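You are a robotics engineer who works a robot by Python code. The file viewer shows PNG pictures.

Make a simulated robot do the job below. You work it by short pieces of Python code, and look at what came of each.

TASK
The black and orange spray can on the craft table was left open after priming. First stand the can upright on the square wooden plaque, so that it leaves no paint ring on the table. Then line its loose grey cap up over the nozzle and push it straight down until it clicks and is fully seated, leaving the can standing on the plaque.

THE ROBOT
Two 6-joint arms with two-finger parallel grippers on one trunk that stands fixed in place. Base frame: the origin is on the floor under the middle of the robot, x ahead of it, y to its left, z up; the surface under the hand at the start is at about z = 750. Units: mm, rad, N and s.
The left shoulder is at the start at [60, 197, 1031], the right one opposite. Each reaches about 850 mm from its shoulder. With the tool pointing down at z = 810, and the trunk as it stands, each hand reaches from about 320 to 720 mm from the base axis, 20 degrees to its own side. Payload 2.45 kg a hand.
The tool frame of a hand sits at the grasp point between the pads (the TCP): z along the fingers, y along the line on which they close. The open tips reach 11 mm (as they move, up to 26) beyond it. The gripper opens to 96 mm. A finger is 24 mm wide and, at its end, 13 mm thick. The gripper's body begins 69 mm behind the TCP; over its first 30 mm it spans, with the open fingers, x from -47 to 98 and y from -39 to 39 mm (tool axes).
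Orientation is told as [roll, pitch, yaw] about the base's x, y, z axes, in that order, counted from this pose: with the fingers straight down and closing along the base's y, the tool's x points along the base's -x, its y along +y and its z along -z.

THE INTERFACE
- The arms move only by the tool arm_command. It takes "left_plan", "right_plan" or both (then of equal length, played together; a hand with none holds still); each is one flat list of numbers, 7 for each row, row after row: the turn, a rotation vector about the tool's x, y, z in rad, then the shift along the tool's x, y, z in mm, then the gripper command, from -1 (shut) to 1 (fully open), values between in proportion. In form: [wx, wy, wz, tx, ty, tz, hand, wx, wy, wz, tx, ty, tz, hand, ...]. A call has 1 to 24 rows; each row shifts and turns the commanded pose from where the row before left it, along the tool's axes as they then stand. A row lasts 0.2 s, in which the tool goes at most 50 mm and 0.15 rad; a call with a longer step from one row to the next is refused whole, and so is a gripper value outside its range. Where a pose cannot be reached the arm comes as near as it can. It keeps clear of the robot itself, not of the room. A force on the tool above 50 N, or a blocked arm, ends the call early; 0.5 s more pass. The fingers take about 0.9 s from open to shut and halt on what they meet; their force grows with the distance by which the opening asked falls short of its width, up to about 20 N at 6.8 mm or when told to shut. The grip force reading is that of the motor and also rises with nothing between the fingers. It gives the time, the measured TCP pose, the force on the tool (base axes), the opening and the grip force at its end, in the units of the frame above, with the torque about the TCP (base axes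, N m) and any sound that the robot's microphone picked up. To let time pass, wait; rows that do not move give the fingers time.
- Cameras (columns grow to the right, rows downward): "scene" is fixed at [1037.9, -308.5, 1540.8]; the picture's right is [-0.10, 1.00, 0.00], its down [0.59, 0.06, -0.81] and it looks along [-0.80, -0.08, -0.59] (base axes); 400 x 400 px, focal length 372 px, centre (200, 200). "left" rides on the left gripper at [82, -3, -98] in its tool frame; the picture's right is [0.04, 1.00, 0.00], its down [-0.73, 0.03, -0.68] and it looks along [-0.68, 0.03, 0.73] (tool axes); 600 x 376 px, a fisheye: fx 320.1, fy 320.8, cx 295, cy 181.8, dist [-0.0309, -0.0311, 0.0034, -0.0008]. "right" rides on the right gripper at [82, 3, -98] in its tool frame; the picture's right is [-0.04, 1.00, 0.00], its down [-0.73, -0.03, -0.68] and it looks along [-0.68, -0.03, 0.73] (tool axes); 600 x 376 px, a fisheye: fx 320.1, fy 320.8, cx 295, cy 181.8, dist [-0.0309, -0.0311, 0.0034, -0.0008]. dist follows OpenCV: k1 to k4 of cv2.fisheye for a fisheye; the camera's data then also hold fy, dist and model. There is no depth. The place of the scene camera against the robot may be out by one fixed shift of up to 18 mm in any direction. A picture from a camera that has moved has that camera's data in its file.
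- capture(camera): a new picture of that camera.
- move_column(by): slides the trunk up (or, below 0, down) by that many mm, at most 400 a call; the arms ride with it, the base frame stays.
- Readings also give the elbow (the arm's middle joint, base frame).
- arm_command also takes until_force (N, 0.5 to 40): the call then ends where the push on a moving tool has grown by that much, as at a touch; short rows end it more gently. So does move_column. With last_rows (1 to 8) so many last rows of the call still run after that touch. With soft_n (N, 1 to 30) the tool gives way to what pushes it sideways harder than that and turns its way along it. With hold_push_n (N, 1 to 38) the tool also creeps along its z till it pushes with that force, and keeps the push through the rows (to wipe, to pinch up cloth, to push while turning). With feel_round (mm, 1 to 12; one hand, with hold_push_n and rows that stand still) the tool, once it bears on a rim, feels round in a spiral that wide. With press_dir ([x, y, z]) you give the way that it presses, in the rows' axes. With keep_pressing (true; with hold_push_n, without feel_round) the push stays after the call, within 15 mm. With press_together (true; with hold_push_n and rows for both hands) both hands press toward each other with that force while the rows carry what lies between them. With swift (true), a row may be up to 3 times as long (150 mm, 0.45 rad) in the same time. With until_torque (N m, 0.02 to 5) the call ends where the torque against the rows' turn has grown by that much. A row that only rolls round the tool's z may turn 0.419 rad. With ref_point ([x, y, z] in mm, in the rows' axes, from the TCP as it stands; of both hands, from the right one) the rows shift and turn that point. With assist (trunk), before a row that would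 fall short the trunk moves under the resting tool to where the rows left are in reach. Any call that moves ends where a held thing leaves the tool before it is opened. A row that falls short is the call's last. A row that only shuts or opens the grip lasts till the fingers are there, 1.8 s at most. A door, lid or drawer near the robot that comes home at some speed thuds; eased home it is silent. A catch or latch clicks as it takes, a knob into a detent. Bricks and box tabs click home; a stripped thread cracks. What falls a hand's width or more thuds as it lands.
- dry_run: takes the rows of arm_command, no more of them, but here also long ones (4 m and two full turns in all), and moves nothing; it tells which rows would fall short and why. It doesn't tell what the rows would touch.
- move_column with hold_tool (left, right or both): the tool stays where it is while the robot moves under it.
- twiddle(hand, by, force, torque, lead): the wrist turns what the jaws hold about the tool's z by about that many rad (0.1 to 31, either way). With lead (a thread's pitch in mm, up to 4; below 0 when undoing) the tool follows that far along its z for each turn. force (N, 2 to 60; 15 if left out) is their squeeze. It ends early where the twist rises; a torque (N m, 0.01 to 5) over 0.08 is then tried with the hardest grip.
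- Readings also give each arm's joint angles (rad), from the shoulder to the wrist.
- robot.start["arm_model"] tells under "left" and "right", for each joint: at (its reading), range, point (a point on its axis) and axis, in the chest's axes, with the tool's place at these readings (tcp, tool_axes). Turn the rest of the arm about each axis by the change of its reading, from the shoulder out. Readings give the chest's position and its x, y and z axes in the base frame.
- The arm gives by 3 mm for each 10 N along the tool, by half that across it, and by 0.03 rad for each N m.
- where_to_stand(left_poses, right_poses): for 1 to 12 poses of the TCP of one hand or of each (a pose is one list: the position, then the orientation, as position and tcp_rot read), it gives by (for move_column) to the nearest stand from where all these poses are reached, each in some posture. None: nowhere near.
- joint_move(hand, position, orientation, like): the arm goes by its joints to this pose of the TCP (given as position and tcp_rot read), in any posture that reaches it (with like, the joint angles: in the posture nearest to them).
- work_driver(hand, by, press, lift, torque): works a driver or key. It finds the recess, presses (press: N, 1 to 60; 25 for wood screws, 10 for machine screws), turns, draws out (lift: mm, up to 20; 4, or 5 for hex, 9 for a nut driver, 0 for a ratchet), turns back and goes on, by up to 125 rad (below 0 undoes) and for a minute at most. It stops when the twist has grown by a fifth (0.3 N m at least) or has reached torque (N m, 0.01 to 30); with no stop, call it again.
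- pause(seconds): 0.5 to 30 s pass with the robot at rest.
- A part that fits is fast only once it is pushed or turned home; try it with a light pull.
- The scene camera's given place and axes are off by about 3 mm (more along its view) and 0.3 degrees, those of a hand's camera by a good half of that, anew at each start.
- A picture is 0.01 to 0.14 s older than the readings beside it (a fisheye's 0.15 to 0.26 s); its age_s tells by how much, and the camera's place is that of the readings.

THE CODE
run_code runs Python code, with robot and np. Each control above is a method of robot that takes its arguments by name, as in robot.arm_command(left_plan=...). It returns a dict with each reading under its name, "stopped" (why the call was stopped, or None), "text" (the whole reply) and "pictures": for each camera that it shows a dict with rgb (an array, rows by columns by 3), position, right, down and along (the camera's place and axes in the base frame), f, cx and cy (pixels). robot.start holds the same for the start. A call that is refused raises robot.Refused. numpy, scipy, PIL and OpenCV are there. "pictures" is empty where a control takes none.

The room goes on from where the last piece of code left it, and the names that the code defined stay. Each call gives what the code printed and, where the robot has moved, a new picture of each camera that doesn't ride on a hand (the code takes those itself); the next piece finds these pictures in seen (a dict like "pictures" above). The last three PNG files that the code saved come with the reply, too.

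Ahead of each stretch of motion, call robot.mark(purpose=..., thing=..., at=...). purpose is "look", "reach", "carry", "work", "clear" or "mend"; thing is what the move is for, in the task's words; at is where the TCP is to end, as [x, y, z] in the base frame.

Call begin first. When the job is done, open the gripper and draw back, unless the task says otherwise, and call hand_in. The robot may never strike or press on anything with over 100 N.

Request:
begin()

```text
The code runs in /workdir/runs/start0.
t: 0.0
left_position: [434.7, -60.2, 1146.3]
left_tcp_rot: [0.0, 0.0, 0.0]
left_contact_force: [0.1, -0.6, 0.1]
left_torque: [0.0, 0.0, 0.02]
left_width: 95.9
left_finger_force: 0.1
left_joint angles: [-0.763, 0.648, 0.0, 1.103, -0.251, 1.635, 0.778]
left_elbow: [228.2, 131.3, 1319.3]
right_position: [305.2, -370.7, 1060.2]
right_tcp_rot: [-0.001, -0.002, -0.001]
right_contact_force: [0.0, 0.4, 0.8]
right_torque: [0.02, -0.02, -0.03]
right_width: 95.9
right_finger_force: 0.0
right_joint angles: [0.305, -0.188, 0.0, 2.019, -0.354, 1.223, -0.199]
right_elbow: [33.8, -302.8, 1348.6]
trunk travel left (down, up): [-506.0, 84.0]
chest position: [0.8, -1.1, 1029.5]
chest axes: [[1.0, 0.0002, -0.0004], [-0.0002, 1.0, 0.0], [0.0004, 0.0, 1.0]]
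at 0 s; pictures: scene
```

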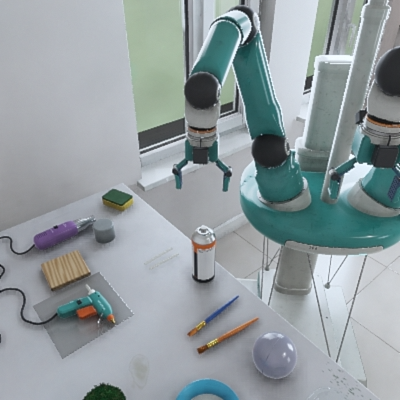

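```python
from PIL import Image
import cv2
print(robot.start.keys())
print(robot.start['arm_model'])
P={}
for c in ['scene','left','right']:
    r=robot.capture(camera=c)
    p=r['pictures'][c]; P[c]=p
    print(c,{k:v for k,v in p.items() if k!='rgb'})
Image.fromarray(P['scene']['rgb']).resize((1200,1200),Image.LANCZOS).save('scene.png')
Image.fromarray(P['left']['rgb']).resize((1200,752),Image.LANCZOS).save('left.png')
Image.fromarray(P['right']['rgb']).resize((1200,752),Image.LANCZOS).save('right.png')
```

```text
dict_keys(['stopped', 'text', 't', 'left_position', 'left_tcp_rot', 'left_contact_force', 'left_torque', 'left_width', 'left_finger_force', 'left_joint angles', 'left_elbow', 'right_position', 'right_tcp_rot', 'right_contact_force', 'right_torque', 'right_width', 'right_finger_force', 'right_joint angles', 'right_elbow', 'trunk travel left (down, up)', 'chest position', 'chest axes', 'pictures', 'arm_model'])
{'left': {'at': [-0.76306, 0.64769, 0.0, 1.1034, -0.2508, 1.63537, 0.77807], 'range': [[-2.25147, 2.25147], [-1.46608, 2.05949], [0.0, 0.0], [0.03491, 2.56563], [-2.86234, 2.86234], [-2.00713, 2.00713], [-3.00197, 3.00197]], 'point': [[59.6, 143.0, -147.0], [59.6, 197.2, 1.5], [103.3, 185.3, 91.1], [225.9, 131.9, 286.8], [295.4, 75.8, 327.1], [433.3, -60.0, 339.7], [433.3, -60.0, 269.7]], 'axis': [[-0.0004, 0.3429, 0.9394], [0.6913, 0.6789, -0.2476], [0.0, 0.0, 0.0], [0.6913, 0.6789, -0.2476], [-0.711, 0.7002, -0.0649], [0.7017, 0.7125, 0.0001], [-0.0003, 0.0003, 1.0]], 'slides': [False, False, False, False, False, False, False], 'tcp': [433.3, -60.0, 118.1], 'tool_axes': [[-1.0, -0.0002, -0.0003], [-0.0002, 1.0, -0.0002], [0.0003, -0.0003, -1.0]]}, 'right': {'at': [0.30578, -0.18815, 0.0, 2.01882, -0.35517, 1.2226, -0.19862], 'range': [[-2.25147, 2.25147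], [-1.46608, 2.05949], [0.0, 0.0], [0.03491, 2.56563], [-2.86234, 2.86234], [-2.00713, 2.00713], [-3.00197, 3.00197]], 'point': [[59.6, -142.9, -147.0], [59.6, -197.2, 1.5], [41.6, -225.7, 96.1], [33.0, -304.4, 319.6], [125.8, -335.6, 319.8], [304.5, -371.5, 253.7], [304.6, -371.5, 183.7]], 'axis': [[0.0004, 0.3429, -0.9394], [0.3008, 0.8958, 0.3271], [0.0, 0.0, 0.0], [0.3008, 0.8958, 0.3271], [0.9218, -0.1851, -0.3407], [0.197, 0.9804, 0.0002], [0.0005, 0.0001, -1.0]], 'slides': [False, False, False, False, False, False, False], 'tcp': [304.7, -371.5, 32.1], 'tool_axes': [[-1.0, -0.0003, -0.0005], [-0.0003, 1.0, 0.0001], [0.0005, 0.0001, -1.0]]}}
scene {'position': array([1037.9, -308.5, 1540.8]), 'right': array([-0.0986,  0.9951,  0.    ]), 'down': array([ 0.5871,  0.0582, -0.8074]), 'along': array([-0.8035, -0.0796, -0.59  ]), 'f': 372.5, 'cx': 200.0, 'cy': 200.0, 'age_s': 0.018}
left {'position': array([ 352.7,  -63.8, 1244.2]), 'right': array([-4.100e-02,  9.992e-01,  1.000e-04]), 'down': array([0.7341, 0.03  , 0.6784]), 'along': array([ 0.6779,  0.0279, -0.7347]), 'f': 320.1, 'cx': 295.0, 'cy': 181.8, 'fy': 320.8, 'dist': array([-0.0309, -0.0311,  0.0034, -0.0008]), 'model': 'fisheye', 'age_s': 0.237}
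right {'position': array([ 223.5, -369. , 1158.3]), 'right': array([3.950e-02, 9.992e-01, 2.000e-04]), 'down': array([ 0.7341, -0.0292,  0.6785]), 'along': array([ 0.6779, -0.0266, -0.7347]), 'f': 320.1, 'cx': 295.0, 'cy': 181.8, 'fy': 320.8, 'dist': array([-0.0309, -0.0311,  0.0034, -0.0008]), 'model': 'fisheye', 'age_s': 0.176}
at 0 s; pictures: scene.png, left.png, right.png
```

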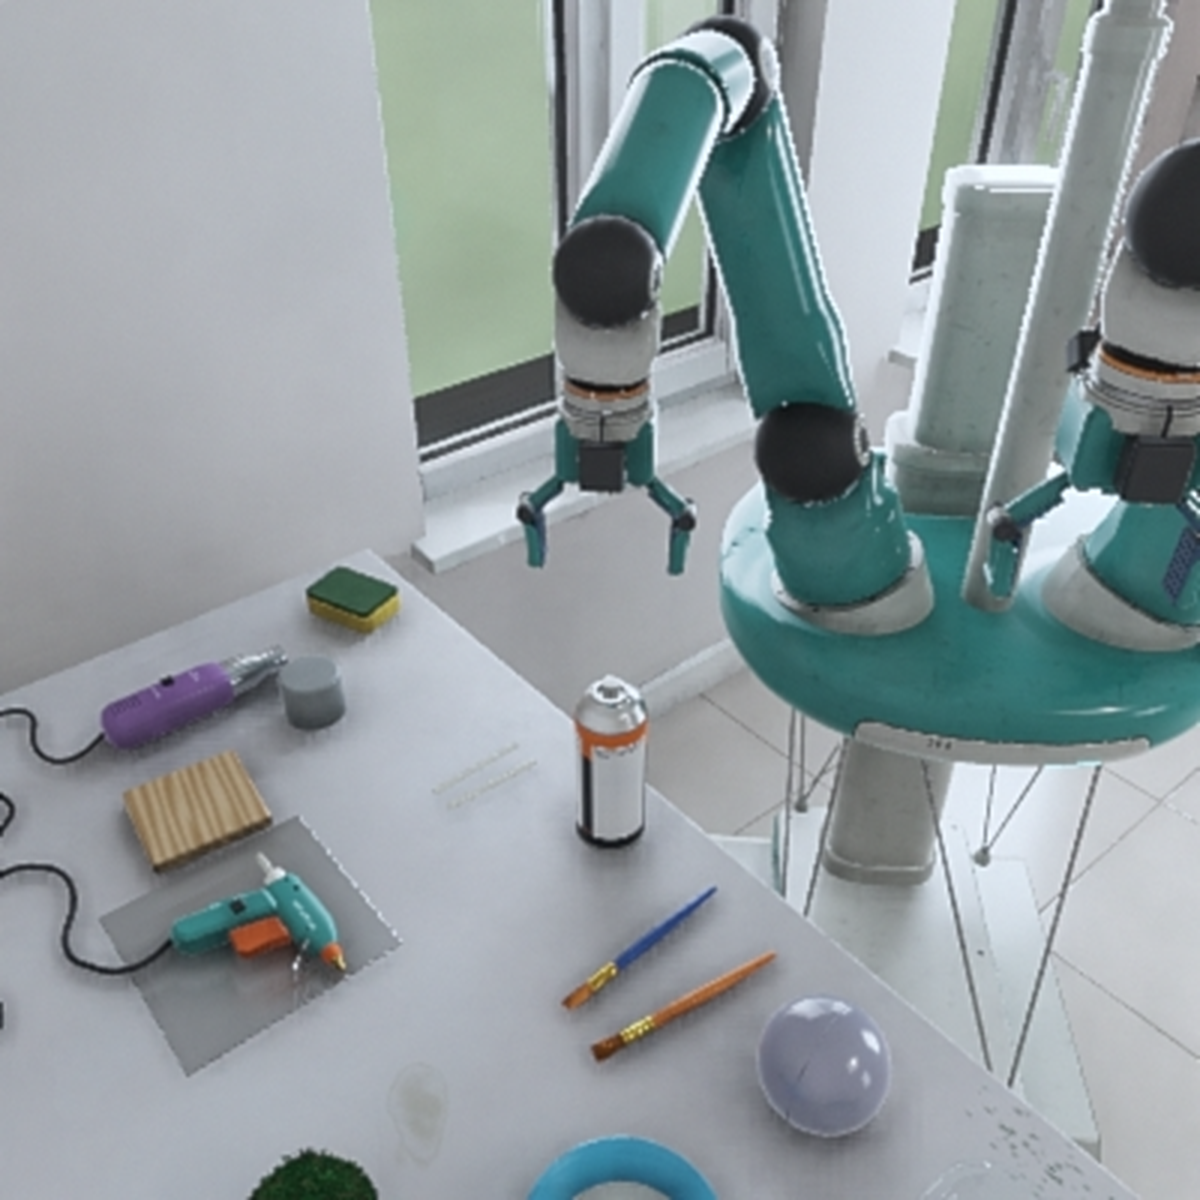

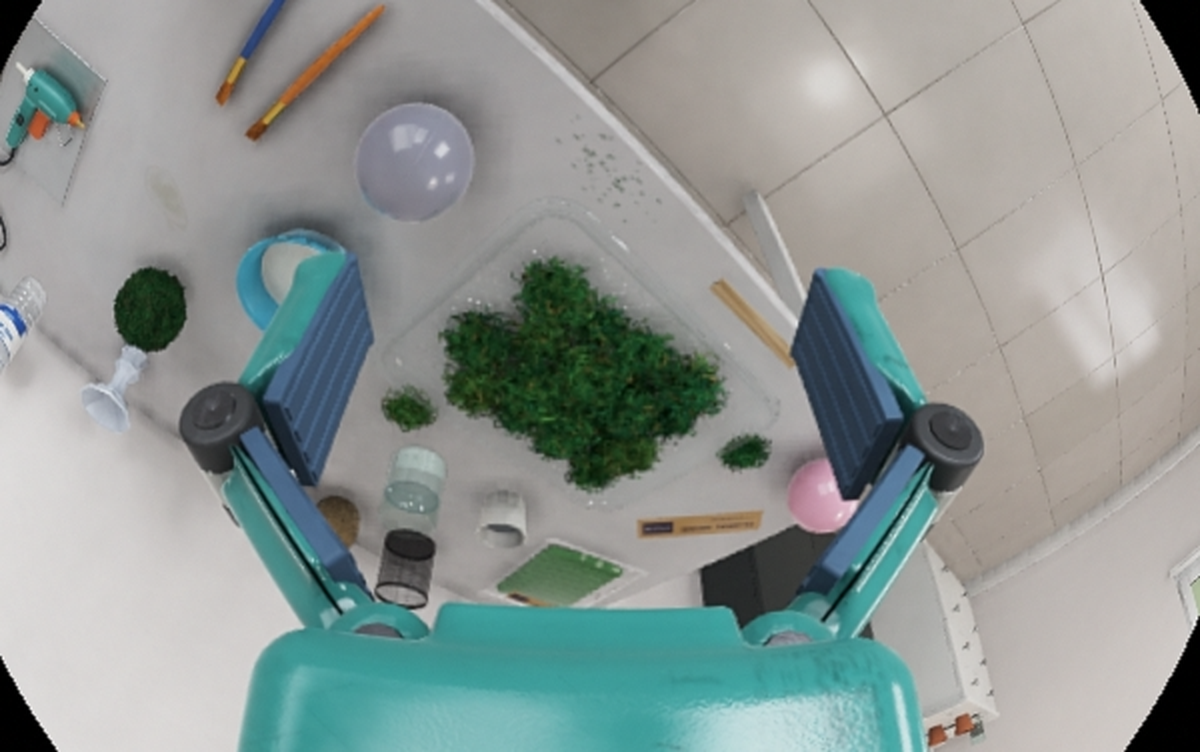

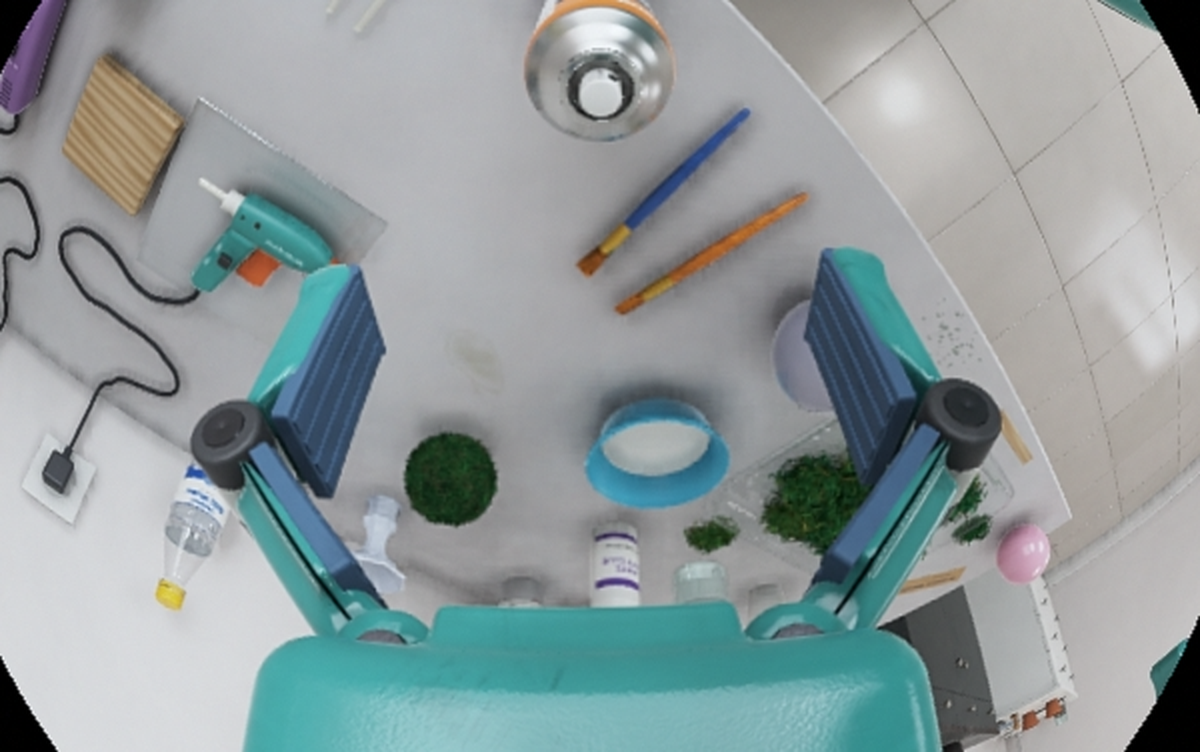

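```python
from scipy.spatial.transform import Rotation as Rot
def ray(p,u,v):
    if p.get('model')=='fisheye':
        K=np.array([[p['f'],0,p['cx']],[0,p['fy'],p['cy']],[0,0,1.]])
        x=(u-p['cx'])/p['f']; y=(v-p['cy'])/p['fy']; rd=np.hypot(x,y); k=p['dist']
        th=rd
        for _ in range(50):
            f=th*(1+k[0]*th**2+k[1]*th**4+k[2]*th**6+k[3]*th**8)-rd
            df=1+3*k[0]*th**2+5*k[1]*th**4+7*k[2]*th**6+9*k[3]*th**8
            th-=f/df
        s=np.sin(th)/max(rd,1e-9)
        d=x*s*p['right']+y*s*p['down']+np.cos(th)*p['along']
    else:
        d=(u-p['cx'])/p['f']*p['right']+(v-p['cy'])/p['f']*p['down']+p['along']
    return np.array(p['position'],float),d/np.linalg.norm(d)
def proj(p,X):
    X=np.atleast_2d(X)-p['position']
    x=X@p['right'];y=X@p['down'];z=X@p['along']
    if p.get('model')=='fisheye':
        r=np.hypot(x,y); th=np.arctan2(r,z);k=p['dist']
        rd=th*(1+k[0]*th**2+k[1]*th**4+k[2]*th**6+k[3]*th**8)
        return np.stack([p['cx']+p['f']*rd*x/r,p['cy']+p['fy']*rd*y/r],-1)
    return np.stack([p['cx']+p['f']*x/z,p['cy']+p['f']*y/z],-1)
def onz(p,u,v,z):
    o,d=ray(p,u,v); return o+d*(z-o[2])/d[2]
def tri(rs):
    A=np.zeros((3,3));b=np.zeros(3)
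    for o,d in rs:
        M=np.eye(3)-np.outer(d,d);A+=M;b+=M@o
    X=np.linalg.solve(A,b)
    return X,[np.linalg.norm(np.cross(X-o,d)) for o,d in rs]
def crop(p,x0,y0,x1,y1,s,name,pts=None):
    im=Image.fromarray(p['rgb']).crop((x0,y0,x1,y1)).resize(((x1-x0)*s,(y1-y0)*s),Image.BICUBIC)
    a=np.array(im)
    if pts is not None:
        for u,v in pts:
            cv2.circle(a,(int(round((u+.5-x0)*s)),int(round((v+.5-y0)*s))),1,(255,0,0),-1)
    Image.fromarray(a).save(name)
np.set_printoptions(precision=3,suppress=True)
crop(P['scene'],20,180,140,310,8,'a.png')
crop(P['scene'],170,215,240,295,12,'b.png')
crop(P['right'],240,0,360,90,9,'c.png')
```

```text
at 0 s; pictures: a.png, b.png, c.png
```

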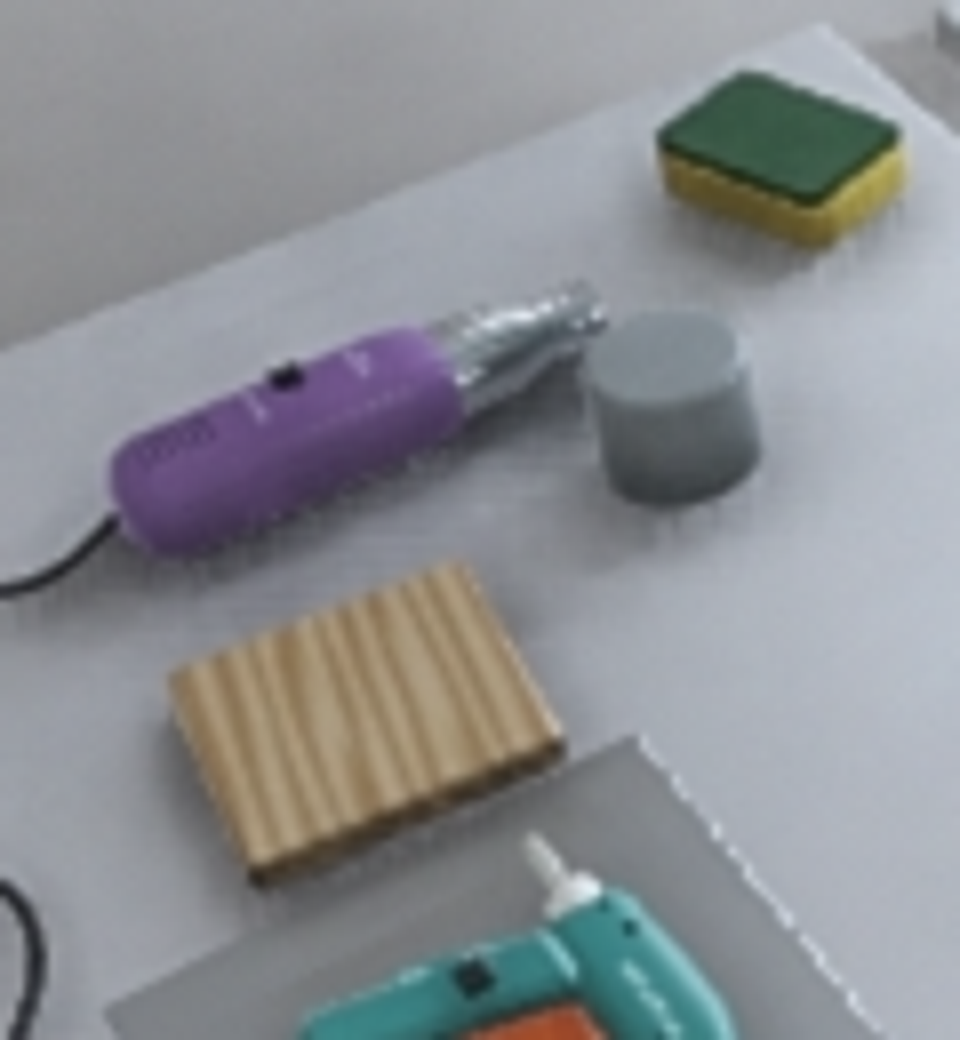

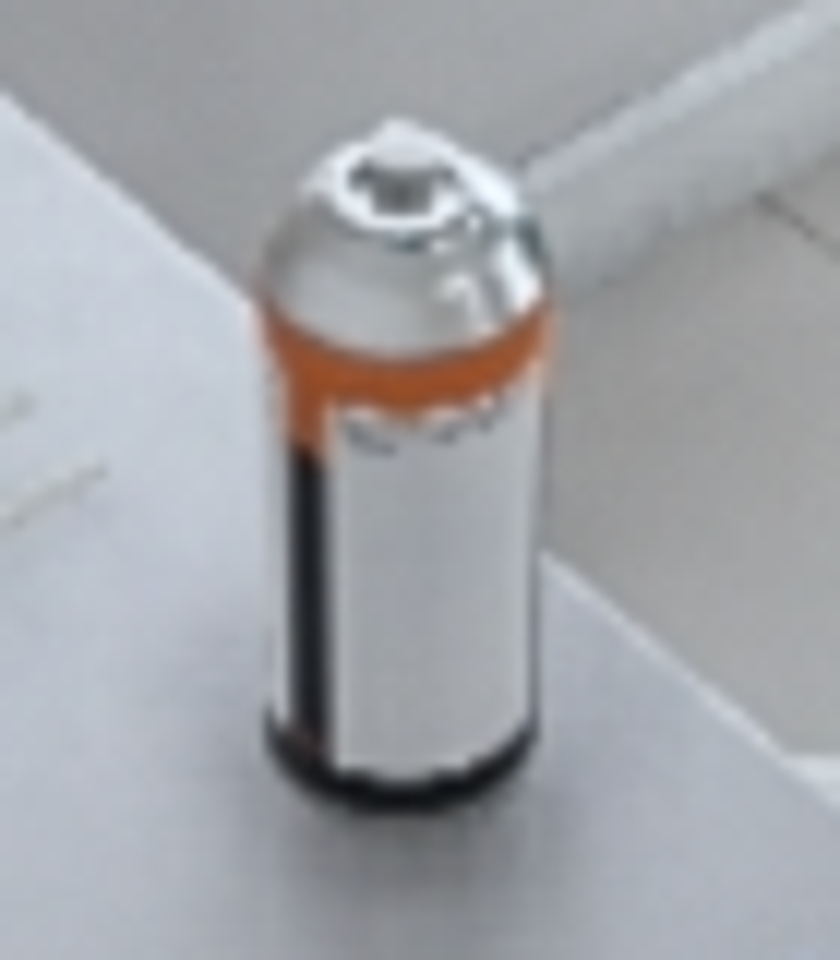

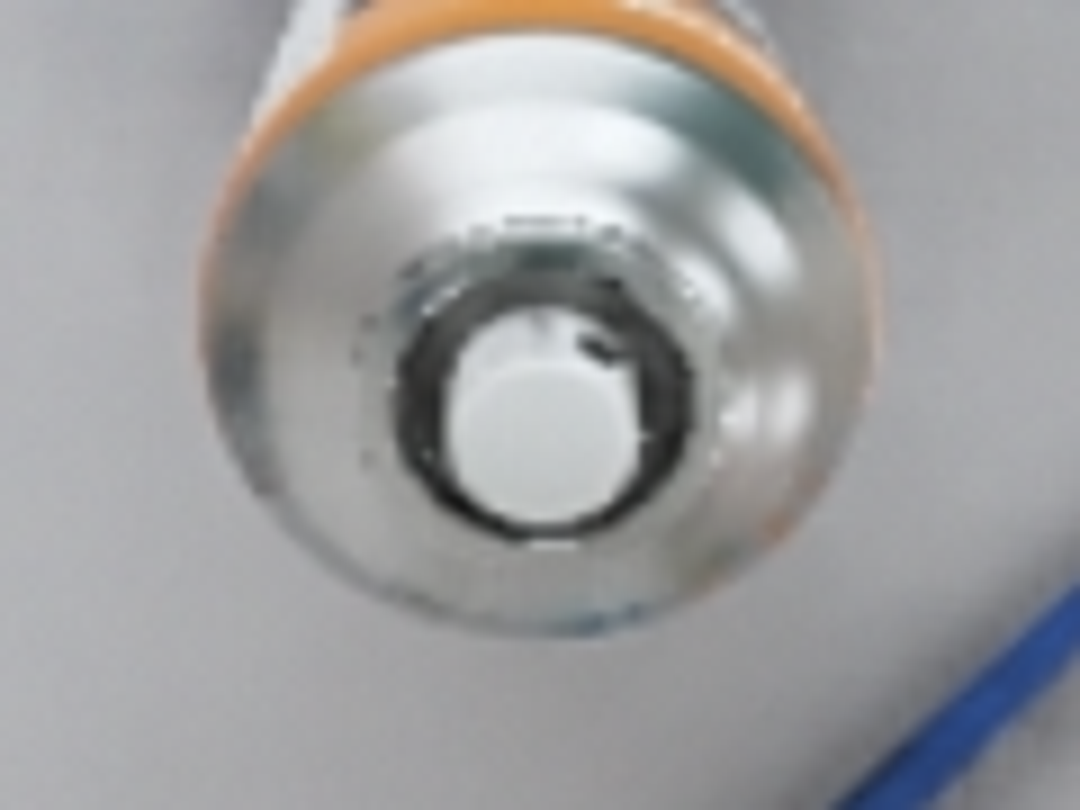

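```python
S,L,R=P['scene'],P['left'],P['right']
pts={'orange_end':((775,957),(383,8),(806,196)),
'orange_tip':((595,1053),(250,136),(618,310)),
'blue_tip':((566,1004),(220,102),(583,271)),
'blue_end':((716,889),None,(748,111)),
'glue_tip':((345,969),(84,127),None),
'mat1':((402,941),(106,80),(387,224)),
'mat2':((299,816),None,(200,98)),
'stick':((260,855),(19,64),(201,181)),
'nozzle':((3*(170+398/12),3*(215+143/12)),None,(2*(240+542/9),2*(440/9))),
'pl1':((3*(20+462/8),3*(180+560/8)),None,(103,55)),
'pl2':((3*(20+565/8),3*(180+735/8)),None,(181,123)),
'pl3':((3*(20+252/8),3*(180+868/8)),None,(134,214)),
'pl4':((3*(20+168/8),3*(180+675/8)),None,(63,150)),
'ball':((824,1066),(415,161),None)}
for k,(s,l,r) in pts.items():
    rs=ray(S,s[0]/3,s[1]/3)
    rl=ray(L,l[0]/2,l[1]/2) if l else None
    rr=ray(R,r[0]/2,r[1]/2) if r else None
    print(k,'S750',onz(S,s[0]/3,s[1]/3,750))
    if rl and rr: print('   LR',tri([rl,rr]))
    if rr: print('   SR',tri([rs,rr]), onz(R,r[0]/2,r[1]/2,750))
    if rl: print('   SL',tri([rs,rl]), onz(L,l[0]/2,l[1]/2,750))
crop(P['right'],0,0,120,120,8,'c.png')
```

```text
orange_end S750 [ 449.059 -220.064  750.   ]
   LR (array([ 437.401, -219.4  ,  754.261]), [np.float64(1.4515909322731908), np.float64(1.451590932272992)])
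   SR (array([ 442.4  , -216.909,  742.255]), [np.float64(2.344640307401932), np.float64(2.3446403074018805)]) [ 438.182 -217.343  750.   ]
   SL (array([ 441.812, -221.473,  742.288]), [np.float64(2.635112401253758), np.float64(2.635112401253638)]) [ 439.463 -221.522  750.   ]
orange_tip S750 [ 550.756 -360.622  750.   ]
   LR (array([ 540.665, -359.388,  753.656]), [np.float64(1.048636665877502), np.float64(1.048636665877597)])
   SR (array([ 547.052, -359.853,  744.079]), [np.float64(1.1606598917315682), np.float64(1.1606598917316477)]) [ 542.33  -358.843  750.   ]
   SL (array([ 545.875, -363.079,  744.683]), [np.float64(2.4684701435920933), np.float64(2.4684701435919507)]) [ 543.038 -362.411  750.   ]
blue_tip S750 [ 510.411 -388.159  750.   ]
   LR (array([ 502.746, -385.866,  752.646]), [np.float64(1.3428575091241681), np.float64(1.3428575091243666)])
   SR (array([ 506.878, -387.122,  744.698]), [np.float64(1.5656083243738426), np.float64(1.5656083243737864)]) [ 503.102 -385.345  750.   ]
   SL (array([ 506.549, -389.837,  745.813]), [np.float64(1.4950540368323568), np.float64(1.4950540368323002)]) [ 504.754 -388.662  750.   ]
blue_end S750 [ 382.629 -270.142  750.   ]
   SR (array([ 375.382, -267.762,  742.023]), [np.float64(2.0372644652614698), np.float64(2.0372644652614373)]) [ 372.28  -267.674  750.   ]
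glue_tip S750 [ 495.865 -573.87   750.   ]
   SL (array([ 496.615, -574.716,  754.697]), [np.float64(2.828077414014781), np.float64(2.8280774140149214)]) [ 497.065 -583.207  750.   ]
mat1 S750 [ 464.09  -533.676  750.   ]
   LR (array([ 452.295, -532.991,  748.321]), [np.float64(0.7804118466488837), np.float64(0.780411846648898)])
   SR (array([ 456.502, -536.365,  739.4  ]), [np.float64(0.3188366994658636), np.float64(0.31883669946584925)]) [ 450.575 -531.797  750.   ]
   SL (array([ 455.325, -538.236,  740.703]), [np.float64(2.285155704712295), np.float64(2.2851557047123325)]) [ 452.586 -532.166  750.   ]
mat2 S750 [ 334.652 -665.054  750.   ]
   SR (array([ 322.398, -672.144,  737.16 ]), [np.float64(1.2264064379754704), np.float64(1.2264064379752595)]) [ 319.299 -664.339  750.   ]
stick S750 [ 384.689 -685.474  750.   ]
   LR (array([ 387.119, -682.966,  755.685]), [np.float64(0.09752704980822818), np.float64(0.09752704980828525)])
   SR (array([ 387.742, -683.906,  753.918]), [np.float64(0.27994561776524823), np.float64(0.27994561776535015)]) [ 389.34  -687.308  750.   ]
   SL (array([ 387.565, -683.986,  754.278]), [np.float64(0.6289244215161743), np.float64(0.6289244215160769)]) [ 387.588 -690.293  750.   ]
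nozzle S750 [ 108.573 -390.142  750.   ]
   SR (array([ 305.757, -370.466,  917.884]), [np.float64(2.3458005497202064), np.float64(2.3458005497202894)]) [ 362.889 -367.516  750.   ]
pl1 S750 [ 253.94  -759.588  750.   ]
   SR (array([ 251.501, -760.871,  747.342]), [np.float64(0.2150024427471524), np.float64(0.2150024427473944)]) [ 251.365 -758.052  750.   ]
pl2 S750 [ 336.726 -690.816  750.   ]
   SR (array([ 335.609, -691.246,  748.532]), [np.float64(0.2607665928094071), np.float64(0.26076659280956105)]) [ 335.221 -689.769  750.   ]
pl3 S750 [ 406.022 -776.286  750.   ]
   SR (array([ 405.501, -777.044,  749.972]), [np.float64(0.6679478969237257), np.float64(0.6679478969236399)]) [ 405.514 -777.93   750.   ]
pl4 S750 [ 322.526 -844.307  750.   ]
   SR (array([ 320.952, -846.006,  749.449]), [np.float64(1.1738862089707474), np.float64(1.1738862089705366)]) [ 320.685 -847.093  750.   ]
ball S750 [ 544.279 -185.501  750.   ]
   SL (array([ 564.433, -192.796,  783.835]), [np.float64(2.2373789837193883), np.float64(2.2373789837194114)]) [ 579.193 -204.554  750.   ]
at 0 s; pictures: c.png
```

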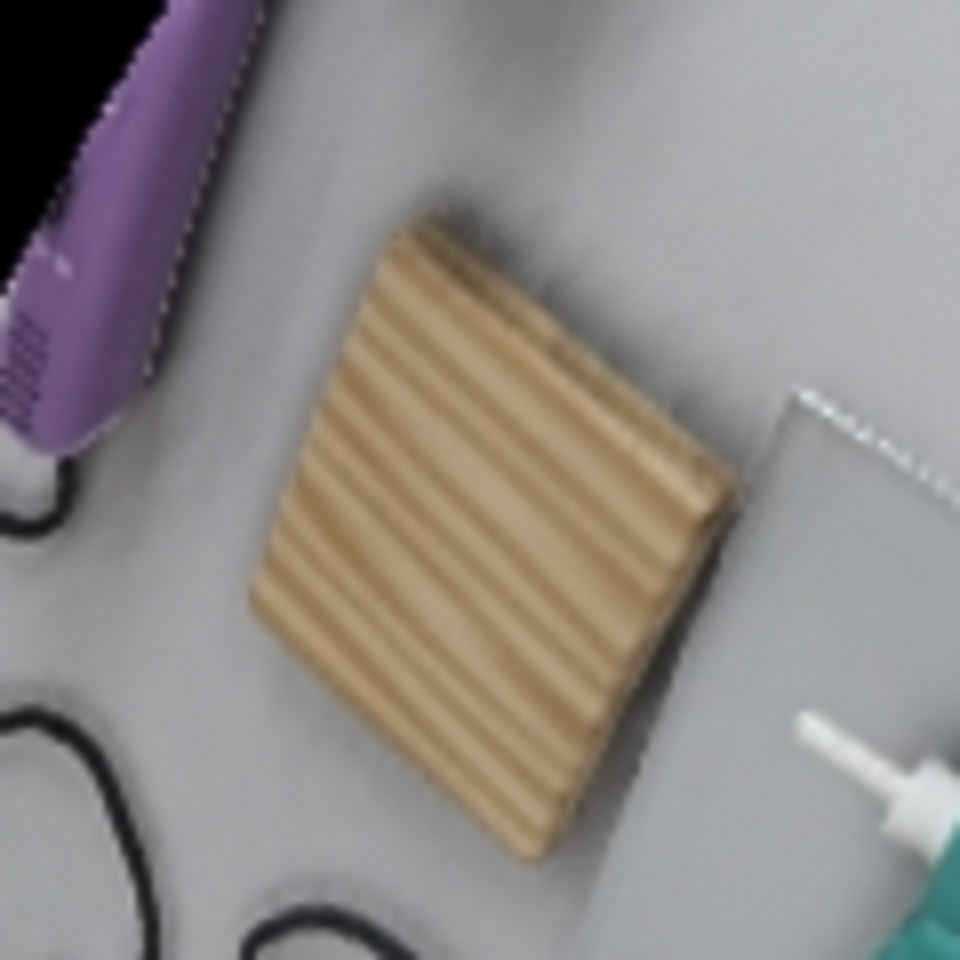

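```python
from scipy.optimize import least_squares
pts['pl1']=(pts['pl1'][0],None,(405/4,228/4))
pts['pl2']=(pts['pl2'][0],None,(705/4,515/4))
pts['pl3']=(pts['pl3'][0],None,(528/4,866/4))
pts['pl4']=(pts['pl4'][0],None,(248/4,603/4))
use=[k for k in pts if k not in('ball',)]
def res(x,out=False):
    S2=dict(S);S2['position']=S['position']+x
    e=[]
    for k in use:
        s,l,r=pts[k]
        rs=[ray(S2,s[0]/3,s[1]/3)]
        if l: rs.append(ray(L,l[0]/2,l[1]/2))
        if r: rs.append(ray(R,r[0]/2,r[1]/2))
        X,_=tri(rs)
        if out: print(k,X,np.array(_))
        for o,d in rs: e+=list(np.cross(X-o,d))
    return np.array(e)
f=least_squares(res,np.zeros(3));print(f.x);res(f.x,True)
SH=f.x
S2=dict(S);S2['position']=S['position']+SH
tp=np.array(robot.start['right_position'])
print(proj(S2,[tp+[0,48,-11],tp+[0,-48,-11]])*3, proj(S,[tp+[0,48,-11],tp+[0,-48,-11]])*3)
def circ(c,r,z,n=60):
    a=np.linspace(0,2*np.pi,n,endpoint=False)
    return np.stack([c[0]+r*np.cos(a),c[1]+r*np.sin(a),np.full(n,z)],-1)
# cap
print('cap front bottom',onz(S2,20+675/8,180+506/8,749),onz(S2,20+603/8,180+462/8,749),onz(S2,20+761/8,180+445/8,749))
print('can front bottom',onz(S2,170+402/12,215+816/12,749),onz(S2,170+265/12,215+722/12,749),onz(S2,170+540/12,215+722/12,749))
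crop(S,165,145,245,200,12,'a.png',proj(S2,[tp+[a,b,-11] for a in(-12,12) for b in (-48,48,-61,61)])-.5)
```

```text
[-9.682  1.765  2.218]
orange_end [ 438.405 -218.972  752.093] [1.015 1.886 1.541]
orange_tip [ 541.166 -359.31   752.933] [0.572 1.238 0.977]
blue_tip [ 502.141 -385.794  753.66 ] [0.572 1.43  1.396]
blue_end [ 371.917 -268.131  751.047] [0.194 0.194]
glue_tip [ 493.345 -568.783  763.212] [0.428 0.428]
mat1 [ 452.083 -532.774  748.776] [0.167 0.796 0.795]
mat2 [ 320.038 -666.066  746.967] [0.386 0.386]
stick [ 385.133 -677.723  761.951] [1.799 2.332 0.699]
nozzle [ 302.931 -369.3    925.888] [1.148 1.148]
pl1 [ 251.561 -753.207  758.898] [0.745 0.745]
pl2 [ 335.406 -685.15   762.447] [0.978 0.978]
pl3 [ 402.656 -770.168  760.672] [0.585 0.585]
pl4 [ 318.84  -838.132  759.028] [0.181 0.181]
[[670.874 565.838]
 [549.114 559.049]] [[673.806 556.721]
 [552.89  550.059]]
cap front bottom [ 203.686 -687.978  749.   ] [ 181.626 -724.175  749.   ] [ 165.574 -664.664  749.   ]
can front bottom [ 333.511 -365.812  749.   ] [ 308.012 -400.598  749.   ] [ 301.615 -336.036  749.   ]
at 0 s; pictures: a.png
```

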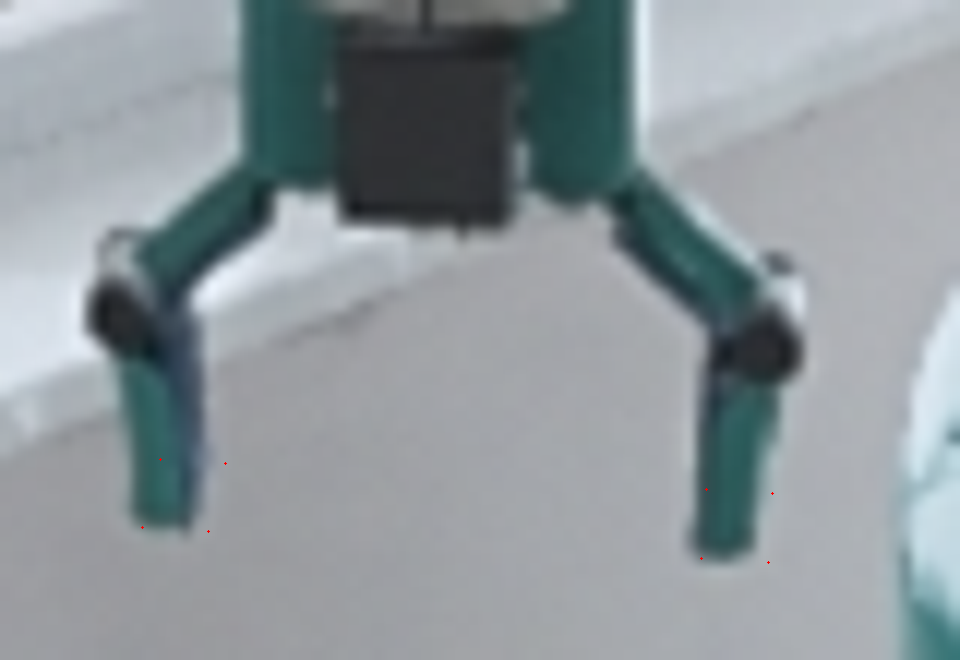

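```python
def atx(p,u,v,x):
    o,d=ray(p,u,v); return o+d*(x-o[0])/d[0]
print('orange top front',atx(S2,170+400/12,215+362/12,332))
print('valve rim centre',atx(S2,170+400/12,215+185/12,302))
print('nozzle',atx(S2,170+398/12,215+143/12,302))
for z in (885,890,895):
    a=[onz(R,240+u/9,v/9,z) for u,v in [(198,300),(884,300),(540,30),(540,638),(215,300),(870,300)]]
    print(z,np.array(a))
print('nozzle',[onz(R,240+u/9,v/9,926) for u,v in [(447,440),(638,440),(542,357),(542,527)]])
print('cap top centre',atx(S2,20+664/8,180+355/8,174))
for z in (795,800): print([onz(S2,20+u/8,180+v/8,z) for u,v in [(587,365),(741,345),(660,403),(672,307)]])
print('heat gun tip',onz(S2,20+600/8,180+305/8,770),'mid',onz(S2,20+445/8,180+365/8,770),'end',onz(S2,20+125/8,180+500/8,770))
print('sponge',onz(S2,20+810/8,180+205/8,778))
print('table corner',onz(S2,20+825/8,180+25/8,749),onz(S2,20,180+352/8,749))
R0=np.diag([-1.,1,-1])
def Rm(rpy): return Rot.from_euler('xyz',rpy).as_matrix()@R0
def rpy(M): return Rot.from_matrix(M@R0.T).as_euler('xyz')
def ori(tilt,yaw): return [0,-np.radians(tilt),np.radians(yaw)]
print(Rm(ori(15,-65)))
print(robot.where_to_stand(right_poses=[[302,-368,870]+ori(15,-65),[327,-762,882]+ori(15,-65),[327,-762,990]+ori(15,-65),[174,-695,785]+ori(15,-65)]))
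```

```text
orange top front [ 332.    -367.164  889.81 ]
valve rim centre [ 302.    -370.044  913.297]
nozzle [ 302.    -370.534  925.051]
885 [[ 300.052 -400.551  885.   ]
 [ 302.273 -334.498  885.   ]
 [ 273.922 -366.749  885.   ]
 [ 338.621 -368.916  885.   ]
 [ 300.179 -398.91   885.   ]
 [ 302.286 -335.863  885.   ]]
890 [[ 298.652 -399.974  890.   ]
 [ 300.832 -335.129  890.   ]
 [ 272.999 -366.79   890.   ]
 [ 336.514 -368.917  890.   ]
 [ 298.776 -398.362  890.   ]
 [ 300.845 -336.469  890.   ]]
895 [[ 297.251 -399.396  895.   ]
 [ 299.391 -335.76   895.   ]
 [ 272.077 -366.831  895.   ]
 [ 334.408 -368.919  895.   ]
 [ 297.373 -397.815  895.   ]
 [ 299.403 -337.076  895.   ]]
nozzle [array([ 302.491, -376.06 ,  926.   ]), array([ 303.033, -360.157,  926.   ]), array([ 295.255, -367.907,  926.   ]), array([ 310.852, -368.418,  926.   ])]
cap top centre [ 174.    -693.658  800.368]
[array([ 176.671, -724.387,  795.   ]), array([ 158.904, -668.287,  795.   ]), array([ 195.823, -689.181,  795.   ]), array([ 138.514, -702.443,  795.   ])]
[array([ 182.363, -721.595,  800.   ]), array([ 164.715, -665.87 ,  800.   ]), array([ 201.387, -686.625,  800.   ]), array([ 144.461, -699.798,  800.   ])]
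heat gun tip [ 110.429 -745.603  770.   ] mid [ 153.837 -795.127  770.   ] end [ 242.864 -887.046  770.   ]
sponge [  45.206 -673.998  778.   ]
table corner [-133.559 -719.368  749.   ] [ 140.199 -995.238  749.   ]
[[-0.408  0.906  0.109]
 [ 0.875  0.423 -0.235]
 [-0.259 -0.    -0.966]]
{'stopped': None, 'text': 'by: None', 'by': None, 'pictures': {}}
at 0 s; pictures: scene
```

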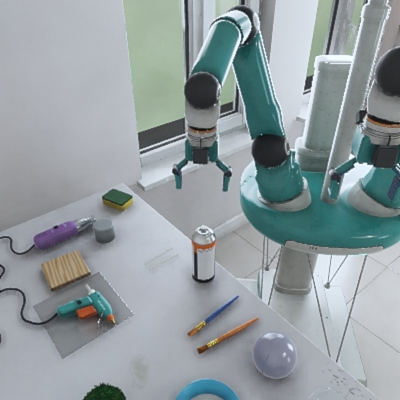

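```python
AM=robot.start['arm_model']['right']
CH=np.array(robot.start['chest position'])
def fk(q,allp=False):
    T=np.eye(4);ps=[]
    for i in range(7):
        ax=np.array(AM['axis'][i]);pt=np.array(AM['point'][i])
        ps.append(T[:3,:3]@pt+T[:3,3]+CH)
        if np.linalg.norm(ax)<.5: continue
        Rr=Rot.from_rotvec(ax/np.linalg.norm(ax)*(q[i]-AM['at'][i])).as_matrix()
        A=np.eye(4);A[:3,:3]=Rr;A[:3,3]=pt-Rr@pt
        T=T@A
    p=T[:3,:3]@np.array(AM['tcp'])+T[:3,3]+CH
    M=T[:3,:3]@np.array(AM['tool_axes']).T
    return (p,M,ps) if allp else (p,M)
IDX=[0,1,3,4,5,6]
RG=np.array(AM['range'])[IDX]
def ik(p,M,q0):
    def full(x):
        q=np.zeros(7);q[IDX]=x;return q
    def r(x):
        pp,MM=fk(full(x));return np.r_[pp-p,200*Rot.from_matrix(MM@M.T).as_rotvec()]
    f=least_squares(r,np.clip(np.array(q0)[IDX],RG[:,0]+1e-3,RG[:,1]-1e-3),bounds=(RG[:,0],RG[:,1]))
    return full(f.x),np.linalg.norm(f.fun)
q0=np.array(robot.start['right_joint angles'])
for tilt in (15,20,25):
  for p in ([302,-368,870],[327,-762,882],[327,-762,990],[174,-695,785]):
    q,e=ik(np.array(p,float),Rm(ori(tilt,-65)),q0)
    print(tilt,p,q,round(e,1),robot.where_to_stand(right_poses=[p+ori(tilt,-65)])['by'])
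```

```text
15 [302, -368, 870] [ 0.402  0.12   0.     2.551 -1.373  0.494  1.968] 0.0 0.0
15 [327, -762, 882] [ 1.084  0.652  0.     1.072 -0.216  0.853  0.125] 0.0 0.0
15 [327, -762, 990] [ 1.049  0.561  0.     0.875 -0.2    1.141  0.097] 0.0 None
15 [174, -695, 785] [ 1.365  0.51   0.     1.744 -0.021  0.29  -0.233] 0.0 0.0
20 [302, -368, 870] [ 0.359  0.141  0.     2.566 -1.498  0.554  2.13 ] 7.6 -100.0
20 [327, -762, 882] [ 1.085  0.596  0.     1.211 -0.253  0.685  0.165] 0.0 0.0
20 [327, -762, 990] [ 1.049  0.482  0.     1.049 -0.223  0.961  0.125] 0.0 0.0
20 [174, -695, 785] [ 1.377  0.491  0.     1.825  0.159  0.146 -0.419] 0.0 0.0
25 [302, -368, 870] [ 0.312  0.172  0.     2.566 -1.566  0.628  2.243] 17.5 -100.0
25 [327, -762, 882] [ 1.087  0.552  0.     1.331 -0.312  0.526  0.224] 0.0 0.0
25 [327, -762, 990] [ 1.049  0.421  0.     1.193 -0.255  0.794  0.16 ] 0.0 0.0
25 [174, -695, 785] [ 1.389  0.481  0.     1.898 -1.52  -0.054  1.253] 0.0 0.0
at 0 s; pictures: scene
```

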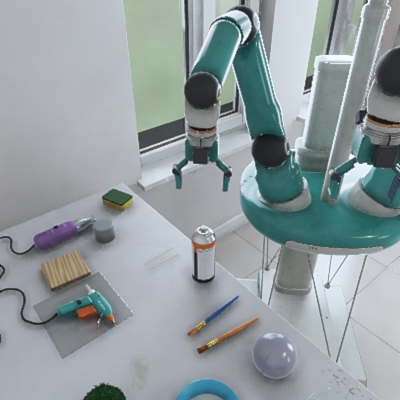

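```python
from scipy.spatial.transform import Slerp
last=robot.start
def cur(): return np.array(last['right_position'],float),Rm(last['right_tcp_rot'])
def rows_from(poses,grips,start=None):
    p,M=start if start is not None else cur()
    out=[]
    for (p2,M2),g in zip(poses,grips):
        out+=list(Rot.from_matrix(M.T@M2).as_rotvec())+list(M.T@(np.array(p2,float)-p))+[g]
        p,M=np.array(p2,float),M2
    return [float(x) for x in out]
for t in (10,12,15):
    W=[([302,-368,965],ori(t,-20)),([302,-368,870],ori(t,-20)),([302,-368,940],ori(t,-20)),([327,-762,940],ori(t,-65)),([327,-762,880],ori(t,-65)),([320,-750,980],ori(t,-65)),([174,-695,900],ori(t,-80)),([174,-695,785],ori(t,-80)),([174,-695,960],ori(t,-80)),([327,-762,990],ori(t,-65)),([327,-762,920],ori(t,-65))]
    r=robot.dry_run(right_plan=rows_from([(p,Rm(o)) for p,o in W],[1]*len(W)))
    print(t,r['text'])
    q=q0
    for p,o in W:
        q,e=ik(np.array(p,float),Rm(o),q);print('   ',p,q,round(e,1))
```

```text
10 every row is in reach
    [302, -368, 965] [ 0.433 -0.18   0.     2.38  -0.486  0.667  0.231] 0.0
    [302, -368, 870] [ 0.555  0.078  0.     2.509 -0.937  0.313  0.631] 0.0
    [302, -368, 940] [ 0.467 -0.124  0.     2.424 -0.544  0.567  0.276] 0.0
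    [327, -762, 940] [ 1.066  0.675  0.     0.803 -0.186  1.183  0.084] 0.0
    [327, -762, 880] [ 1.085  0.727  0.     0.906 -0.191  1.028  0.095] 0.0
    [320, -750, 980] [ 1.054  0.587  0.     0.842 -0.188  1.233  0.086] 0.0
    [174, -695, 900] [ 1.31   0.31   0.     1.626 -0.156  0.697  0.174] 0.0
    [174, -695, 785] [ 1.333  0.536  0.     1.662 -0.211  0.437  0.227] 0.0
    [174, -695, 960] [ 1.297  0.223  0.     1.552 -0.141  0.859  0.159] 0.0
    [327, -762, 990] [ 1.049  0.673  0.     0.636 -0.184  1.352  0.068] 0.0
    [327, -762, 920] [ 1.072  0.688  0.     0.847 -0.187  1.127  0.088] 0.0
12 every row is in reach
    [302, -368, 965] [ 0.438 -0.199  0.     2.406 -0.502  0.625  0.24 ] 0.0
    [302, -368, 870] [ 0.564  0.068  0.     2.536 -1.058  0.274  0.743] 0.0
    [302, -368, 940] [ 0.473 -0.141  0.     2.45  -0.568  0.524  0.293] 0.0
    [327, -762, 940] [ 1.066  0.637  0.     0.886 -0.193  1.105  0.094] 0.0
    [327, -762, 880] [ 1.085  0.695  0.     0.978 -0.2    0.954  0.107] 0.0
    [320, -750, 980] [ 1.054  0.551  0.     0.92  -0.195  1.158  0.096] 0.0
    [174, -695, 900] [ 1.309  0.294  0.     1.664 -0.171  0.641  0.19 ] 0.0
    [174, -695, 785] [ 1.332  0.525  0.     1.698 -0.246  0.378  0.262] 0.0
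    [174, -695, 960] [ 1.295  0.204  0.     1.591 -0.152  0.804  0.17 ] 0.0
    [327, -762, 990] [ 1.049  0.622  0.     0.745 -0.19   1.261  0.08 ] 0.0
    [327, -762, 920] [ 1.072  0.653  0.     0.924 -0.195  1.051  0.099] 0.0
15 every row is in reach
    [302, -368, 965] [ 0.448 -0.226  0.     2.445 -0.529  0.56   0.258] 0.0
    [302, -368, 870] [ 0.58   0.057  0.     2.566 -1.261  0.226  0.93 ] 1.8
    [302, -368, 940] [ 0.485 -0.165  0.     2.49  -0.613  0.457  0.326] 0.0
    [327, -762, 940] [ 1.066  0.589  0.     0.993 -0.206  0.994  0.111] 0.0
    [327, -762, 880] [ 1.085  0.654  0.     1.074 -0.217  0.848  0.126] 0.0
    [320, -750, 980] [ 1.053  0.503  0.     1.023 -0.207  1.052  0.112] 0.0
    [174, -695, 900] [ 1.308  0.272  0.     1.72  -0.201  0.557  0.218] 0.0
    [174, -695, 785] [ 1.331  0.51   0.     1.751 -0.325  0.292  0.34 ] 0.0
    [174, -695, 960] [ 1.294  0.178  0.     1.65  -0.173  0.722  0.189] 0.0
    [327, -762, 990] [ 1.049  0.561  0.     0.875 -0.2    1.141  0.097] 0.0
    [327, -762, 920] [ 1.072  0.607  0.     1.027 -0.209  0.943  0.116] 0.0
at 0 s; pictures: scene
```

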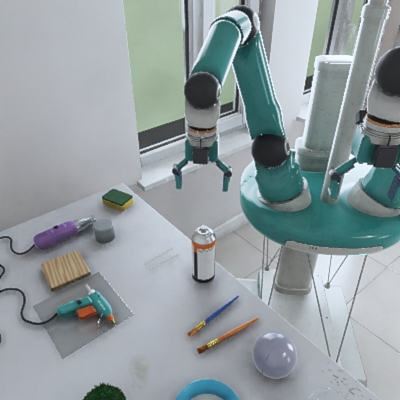

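```python
def show(r):
    print('stopped',r['stopped'],'t',r['t'])
    for k in ['right_position','right_tcp_rot','right_contact_force','right_torque','right_width','right_finger_force','right_joint angles','chest position']:
        print('  ',k,r.get(k))
    ex=[k for k in r if k not in robot.start]
    for k in ex: print('  EX',k,r[k])
def ease(n):
    t=np.arange(1,n+1)/n
    return 0.5*t+0.5*(3*t**2-2*t**3)
def line(p1,M1,n,start=None,eased=True):
    p,M=start if start is not None else cur()
    sl=Slerp([0,1],Rot.from_matrix([M,M1]))
    ts=ease(n) if eased else np.arange(1,n+1)/n
    return [(p+(np.array(p1)-p)*t,sl(min(t,1)).as_matrix()) for t in ts]
def go(poses,grips,**kw):
    global last
    if np.isscalar(grips): grips=[grips]*len(poses)
    r=robot.arm_command(right_plan=rows_from(poses,grips),**kw)
    last=r;show(r);return r
def snap(name='right.png'):
    p=robot.capture(camera='right')['pictures']['right']
    Image.fromarray(p['rgb']).resize((1200,752),Image.LANCZOS).save(name)
    p['tcp']=cur()
    return p
Mg=Rm(ori(10,-20))
G=np.array([303,-368,870.])
robot.mark(purpose='reach',thing='spray can',at=list(map(float,G)))
r=go(line(G-85*Mg[:,2],Mg,5),1)
print(r['text'])
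A1=snap()
```

```text
stopped None t 2.1
   right_position [288.5, -362.2, 954.3]
   right_tcp_rot [0.003, -0.173, -0.35]
   right_contact_force [0.0, -0.8, 0.9]
   right_torque [-0.02, -0.02, 0.0]
   right_width 95.9
   right_finger_force 0.1
   right_joint angles [0.459, -0.201, 0.0, 2.44, -0.499, 0.623, 0.23]
   chest position [0.7, -1.1, 1029.5]
  EX right joints allow a turn about the tool's z of [2.793, -3.142]
t: 2.1
left_position: [435.1, -60.2, 1146.1]
left_tcp_rot: [0.0, 0.0, 0.0]
left_contact_force: [0.7, -1.0, -0.3]
left_torque: [-0.01, -0.01, 0.0]
left_width: 95.9
left_finger_force: 0.0
left_joint angles: [-0.763, 0.649, 0.0, 1.101, -0.251, 1.635, 0.777]
left_elbow: [226.8, 130.0, 1312.5]
right_position: [288.5, -362.2, 954.3]
right_tcp_rot: [0.003, -0.173, -0.35]
right_contact_force: [0.0, -0.8, 0.9]
right_torque: [-0.02, -0.02, 0.0]
right_width: 95.9
right_finger_force: 0.1
right_joint angles: [0.459, -0.201, 0.0, 2.44, -0.499, 0.623, 0.23]
right_elbow: [30.5, -298.6, 1353.0]
right joints allow a turn about the tool's z of: [2.793, -3.142]
trunk travel left (down, up): [-506.0, 84.0]
chest position: [0.7, -1.1, 1029.5]
chest axes: [[1.0, 0.0002, -0.0004], [-0.0002, 1.0, 0.0], [0.0004, 0.0, 1.0]]
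at 2 s; pictures: scene, right.png
```

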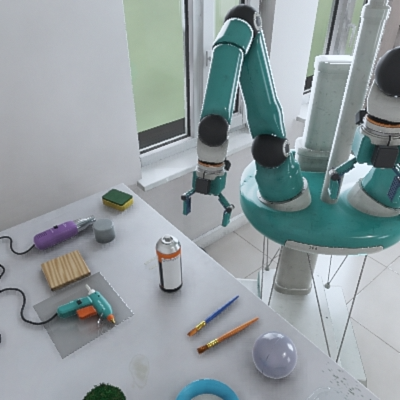

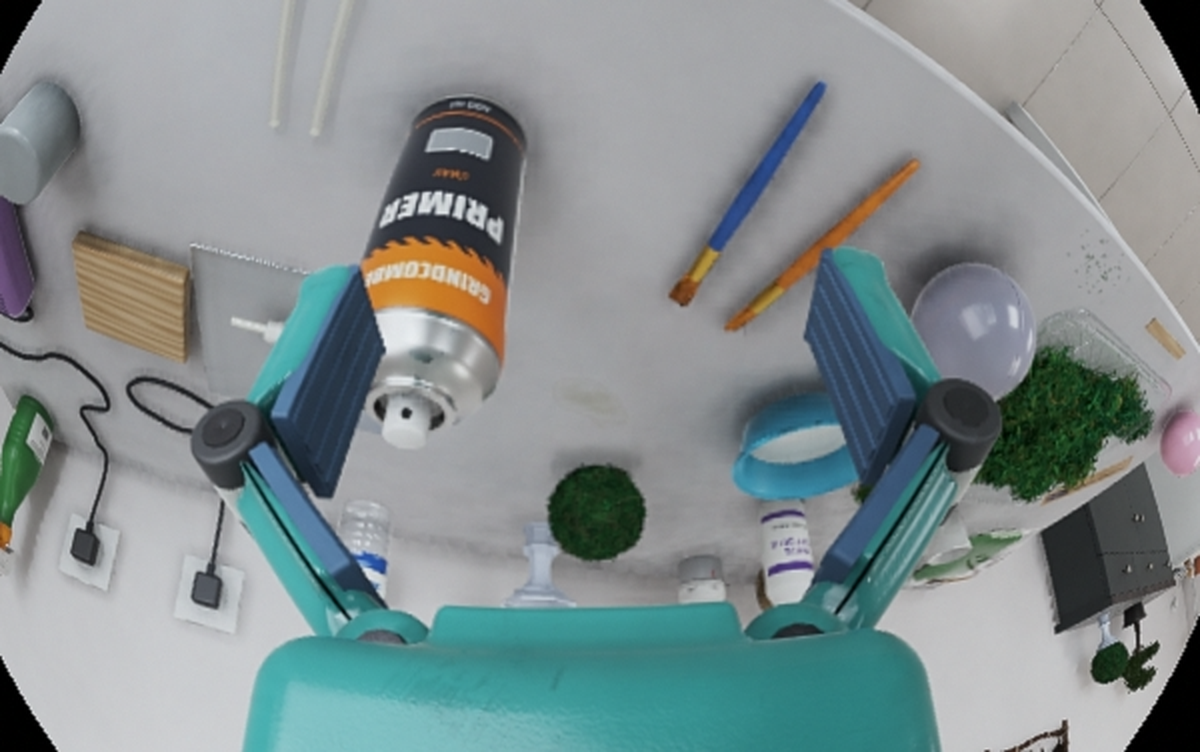

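```python
def scene():
    p=dict(robot.capture(camera='scene')['pictures']['scene']);p['position']=p['position']+SH;return p
Sb=scene()
A1=snap('tmp.png')
crop(Sb,135,220,205,300,12,'b.png')
crop(A1,160,35,280,235,5,'c.png')
d=np.abs(Sb['rgb'].astype(int)-S['rgb'].astype(int)).max(2)
Image.fromarray(np.clip(d*4,0,255).astype(np.uint8)).resize((800,800)).save('d.png')
```

```text
at 2 s; pictures: b.png, c.png, d.png
```

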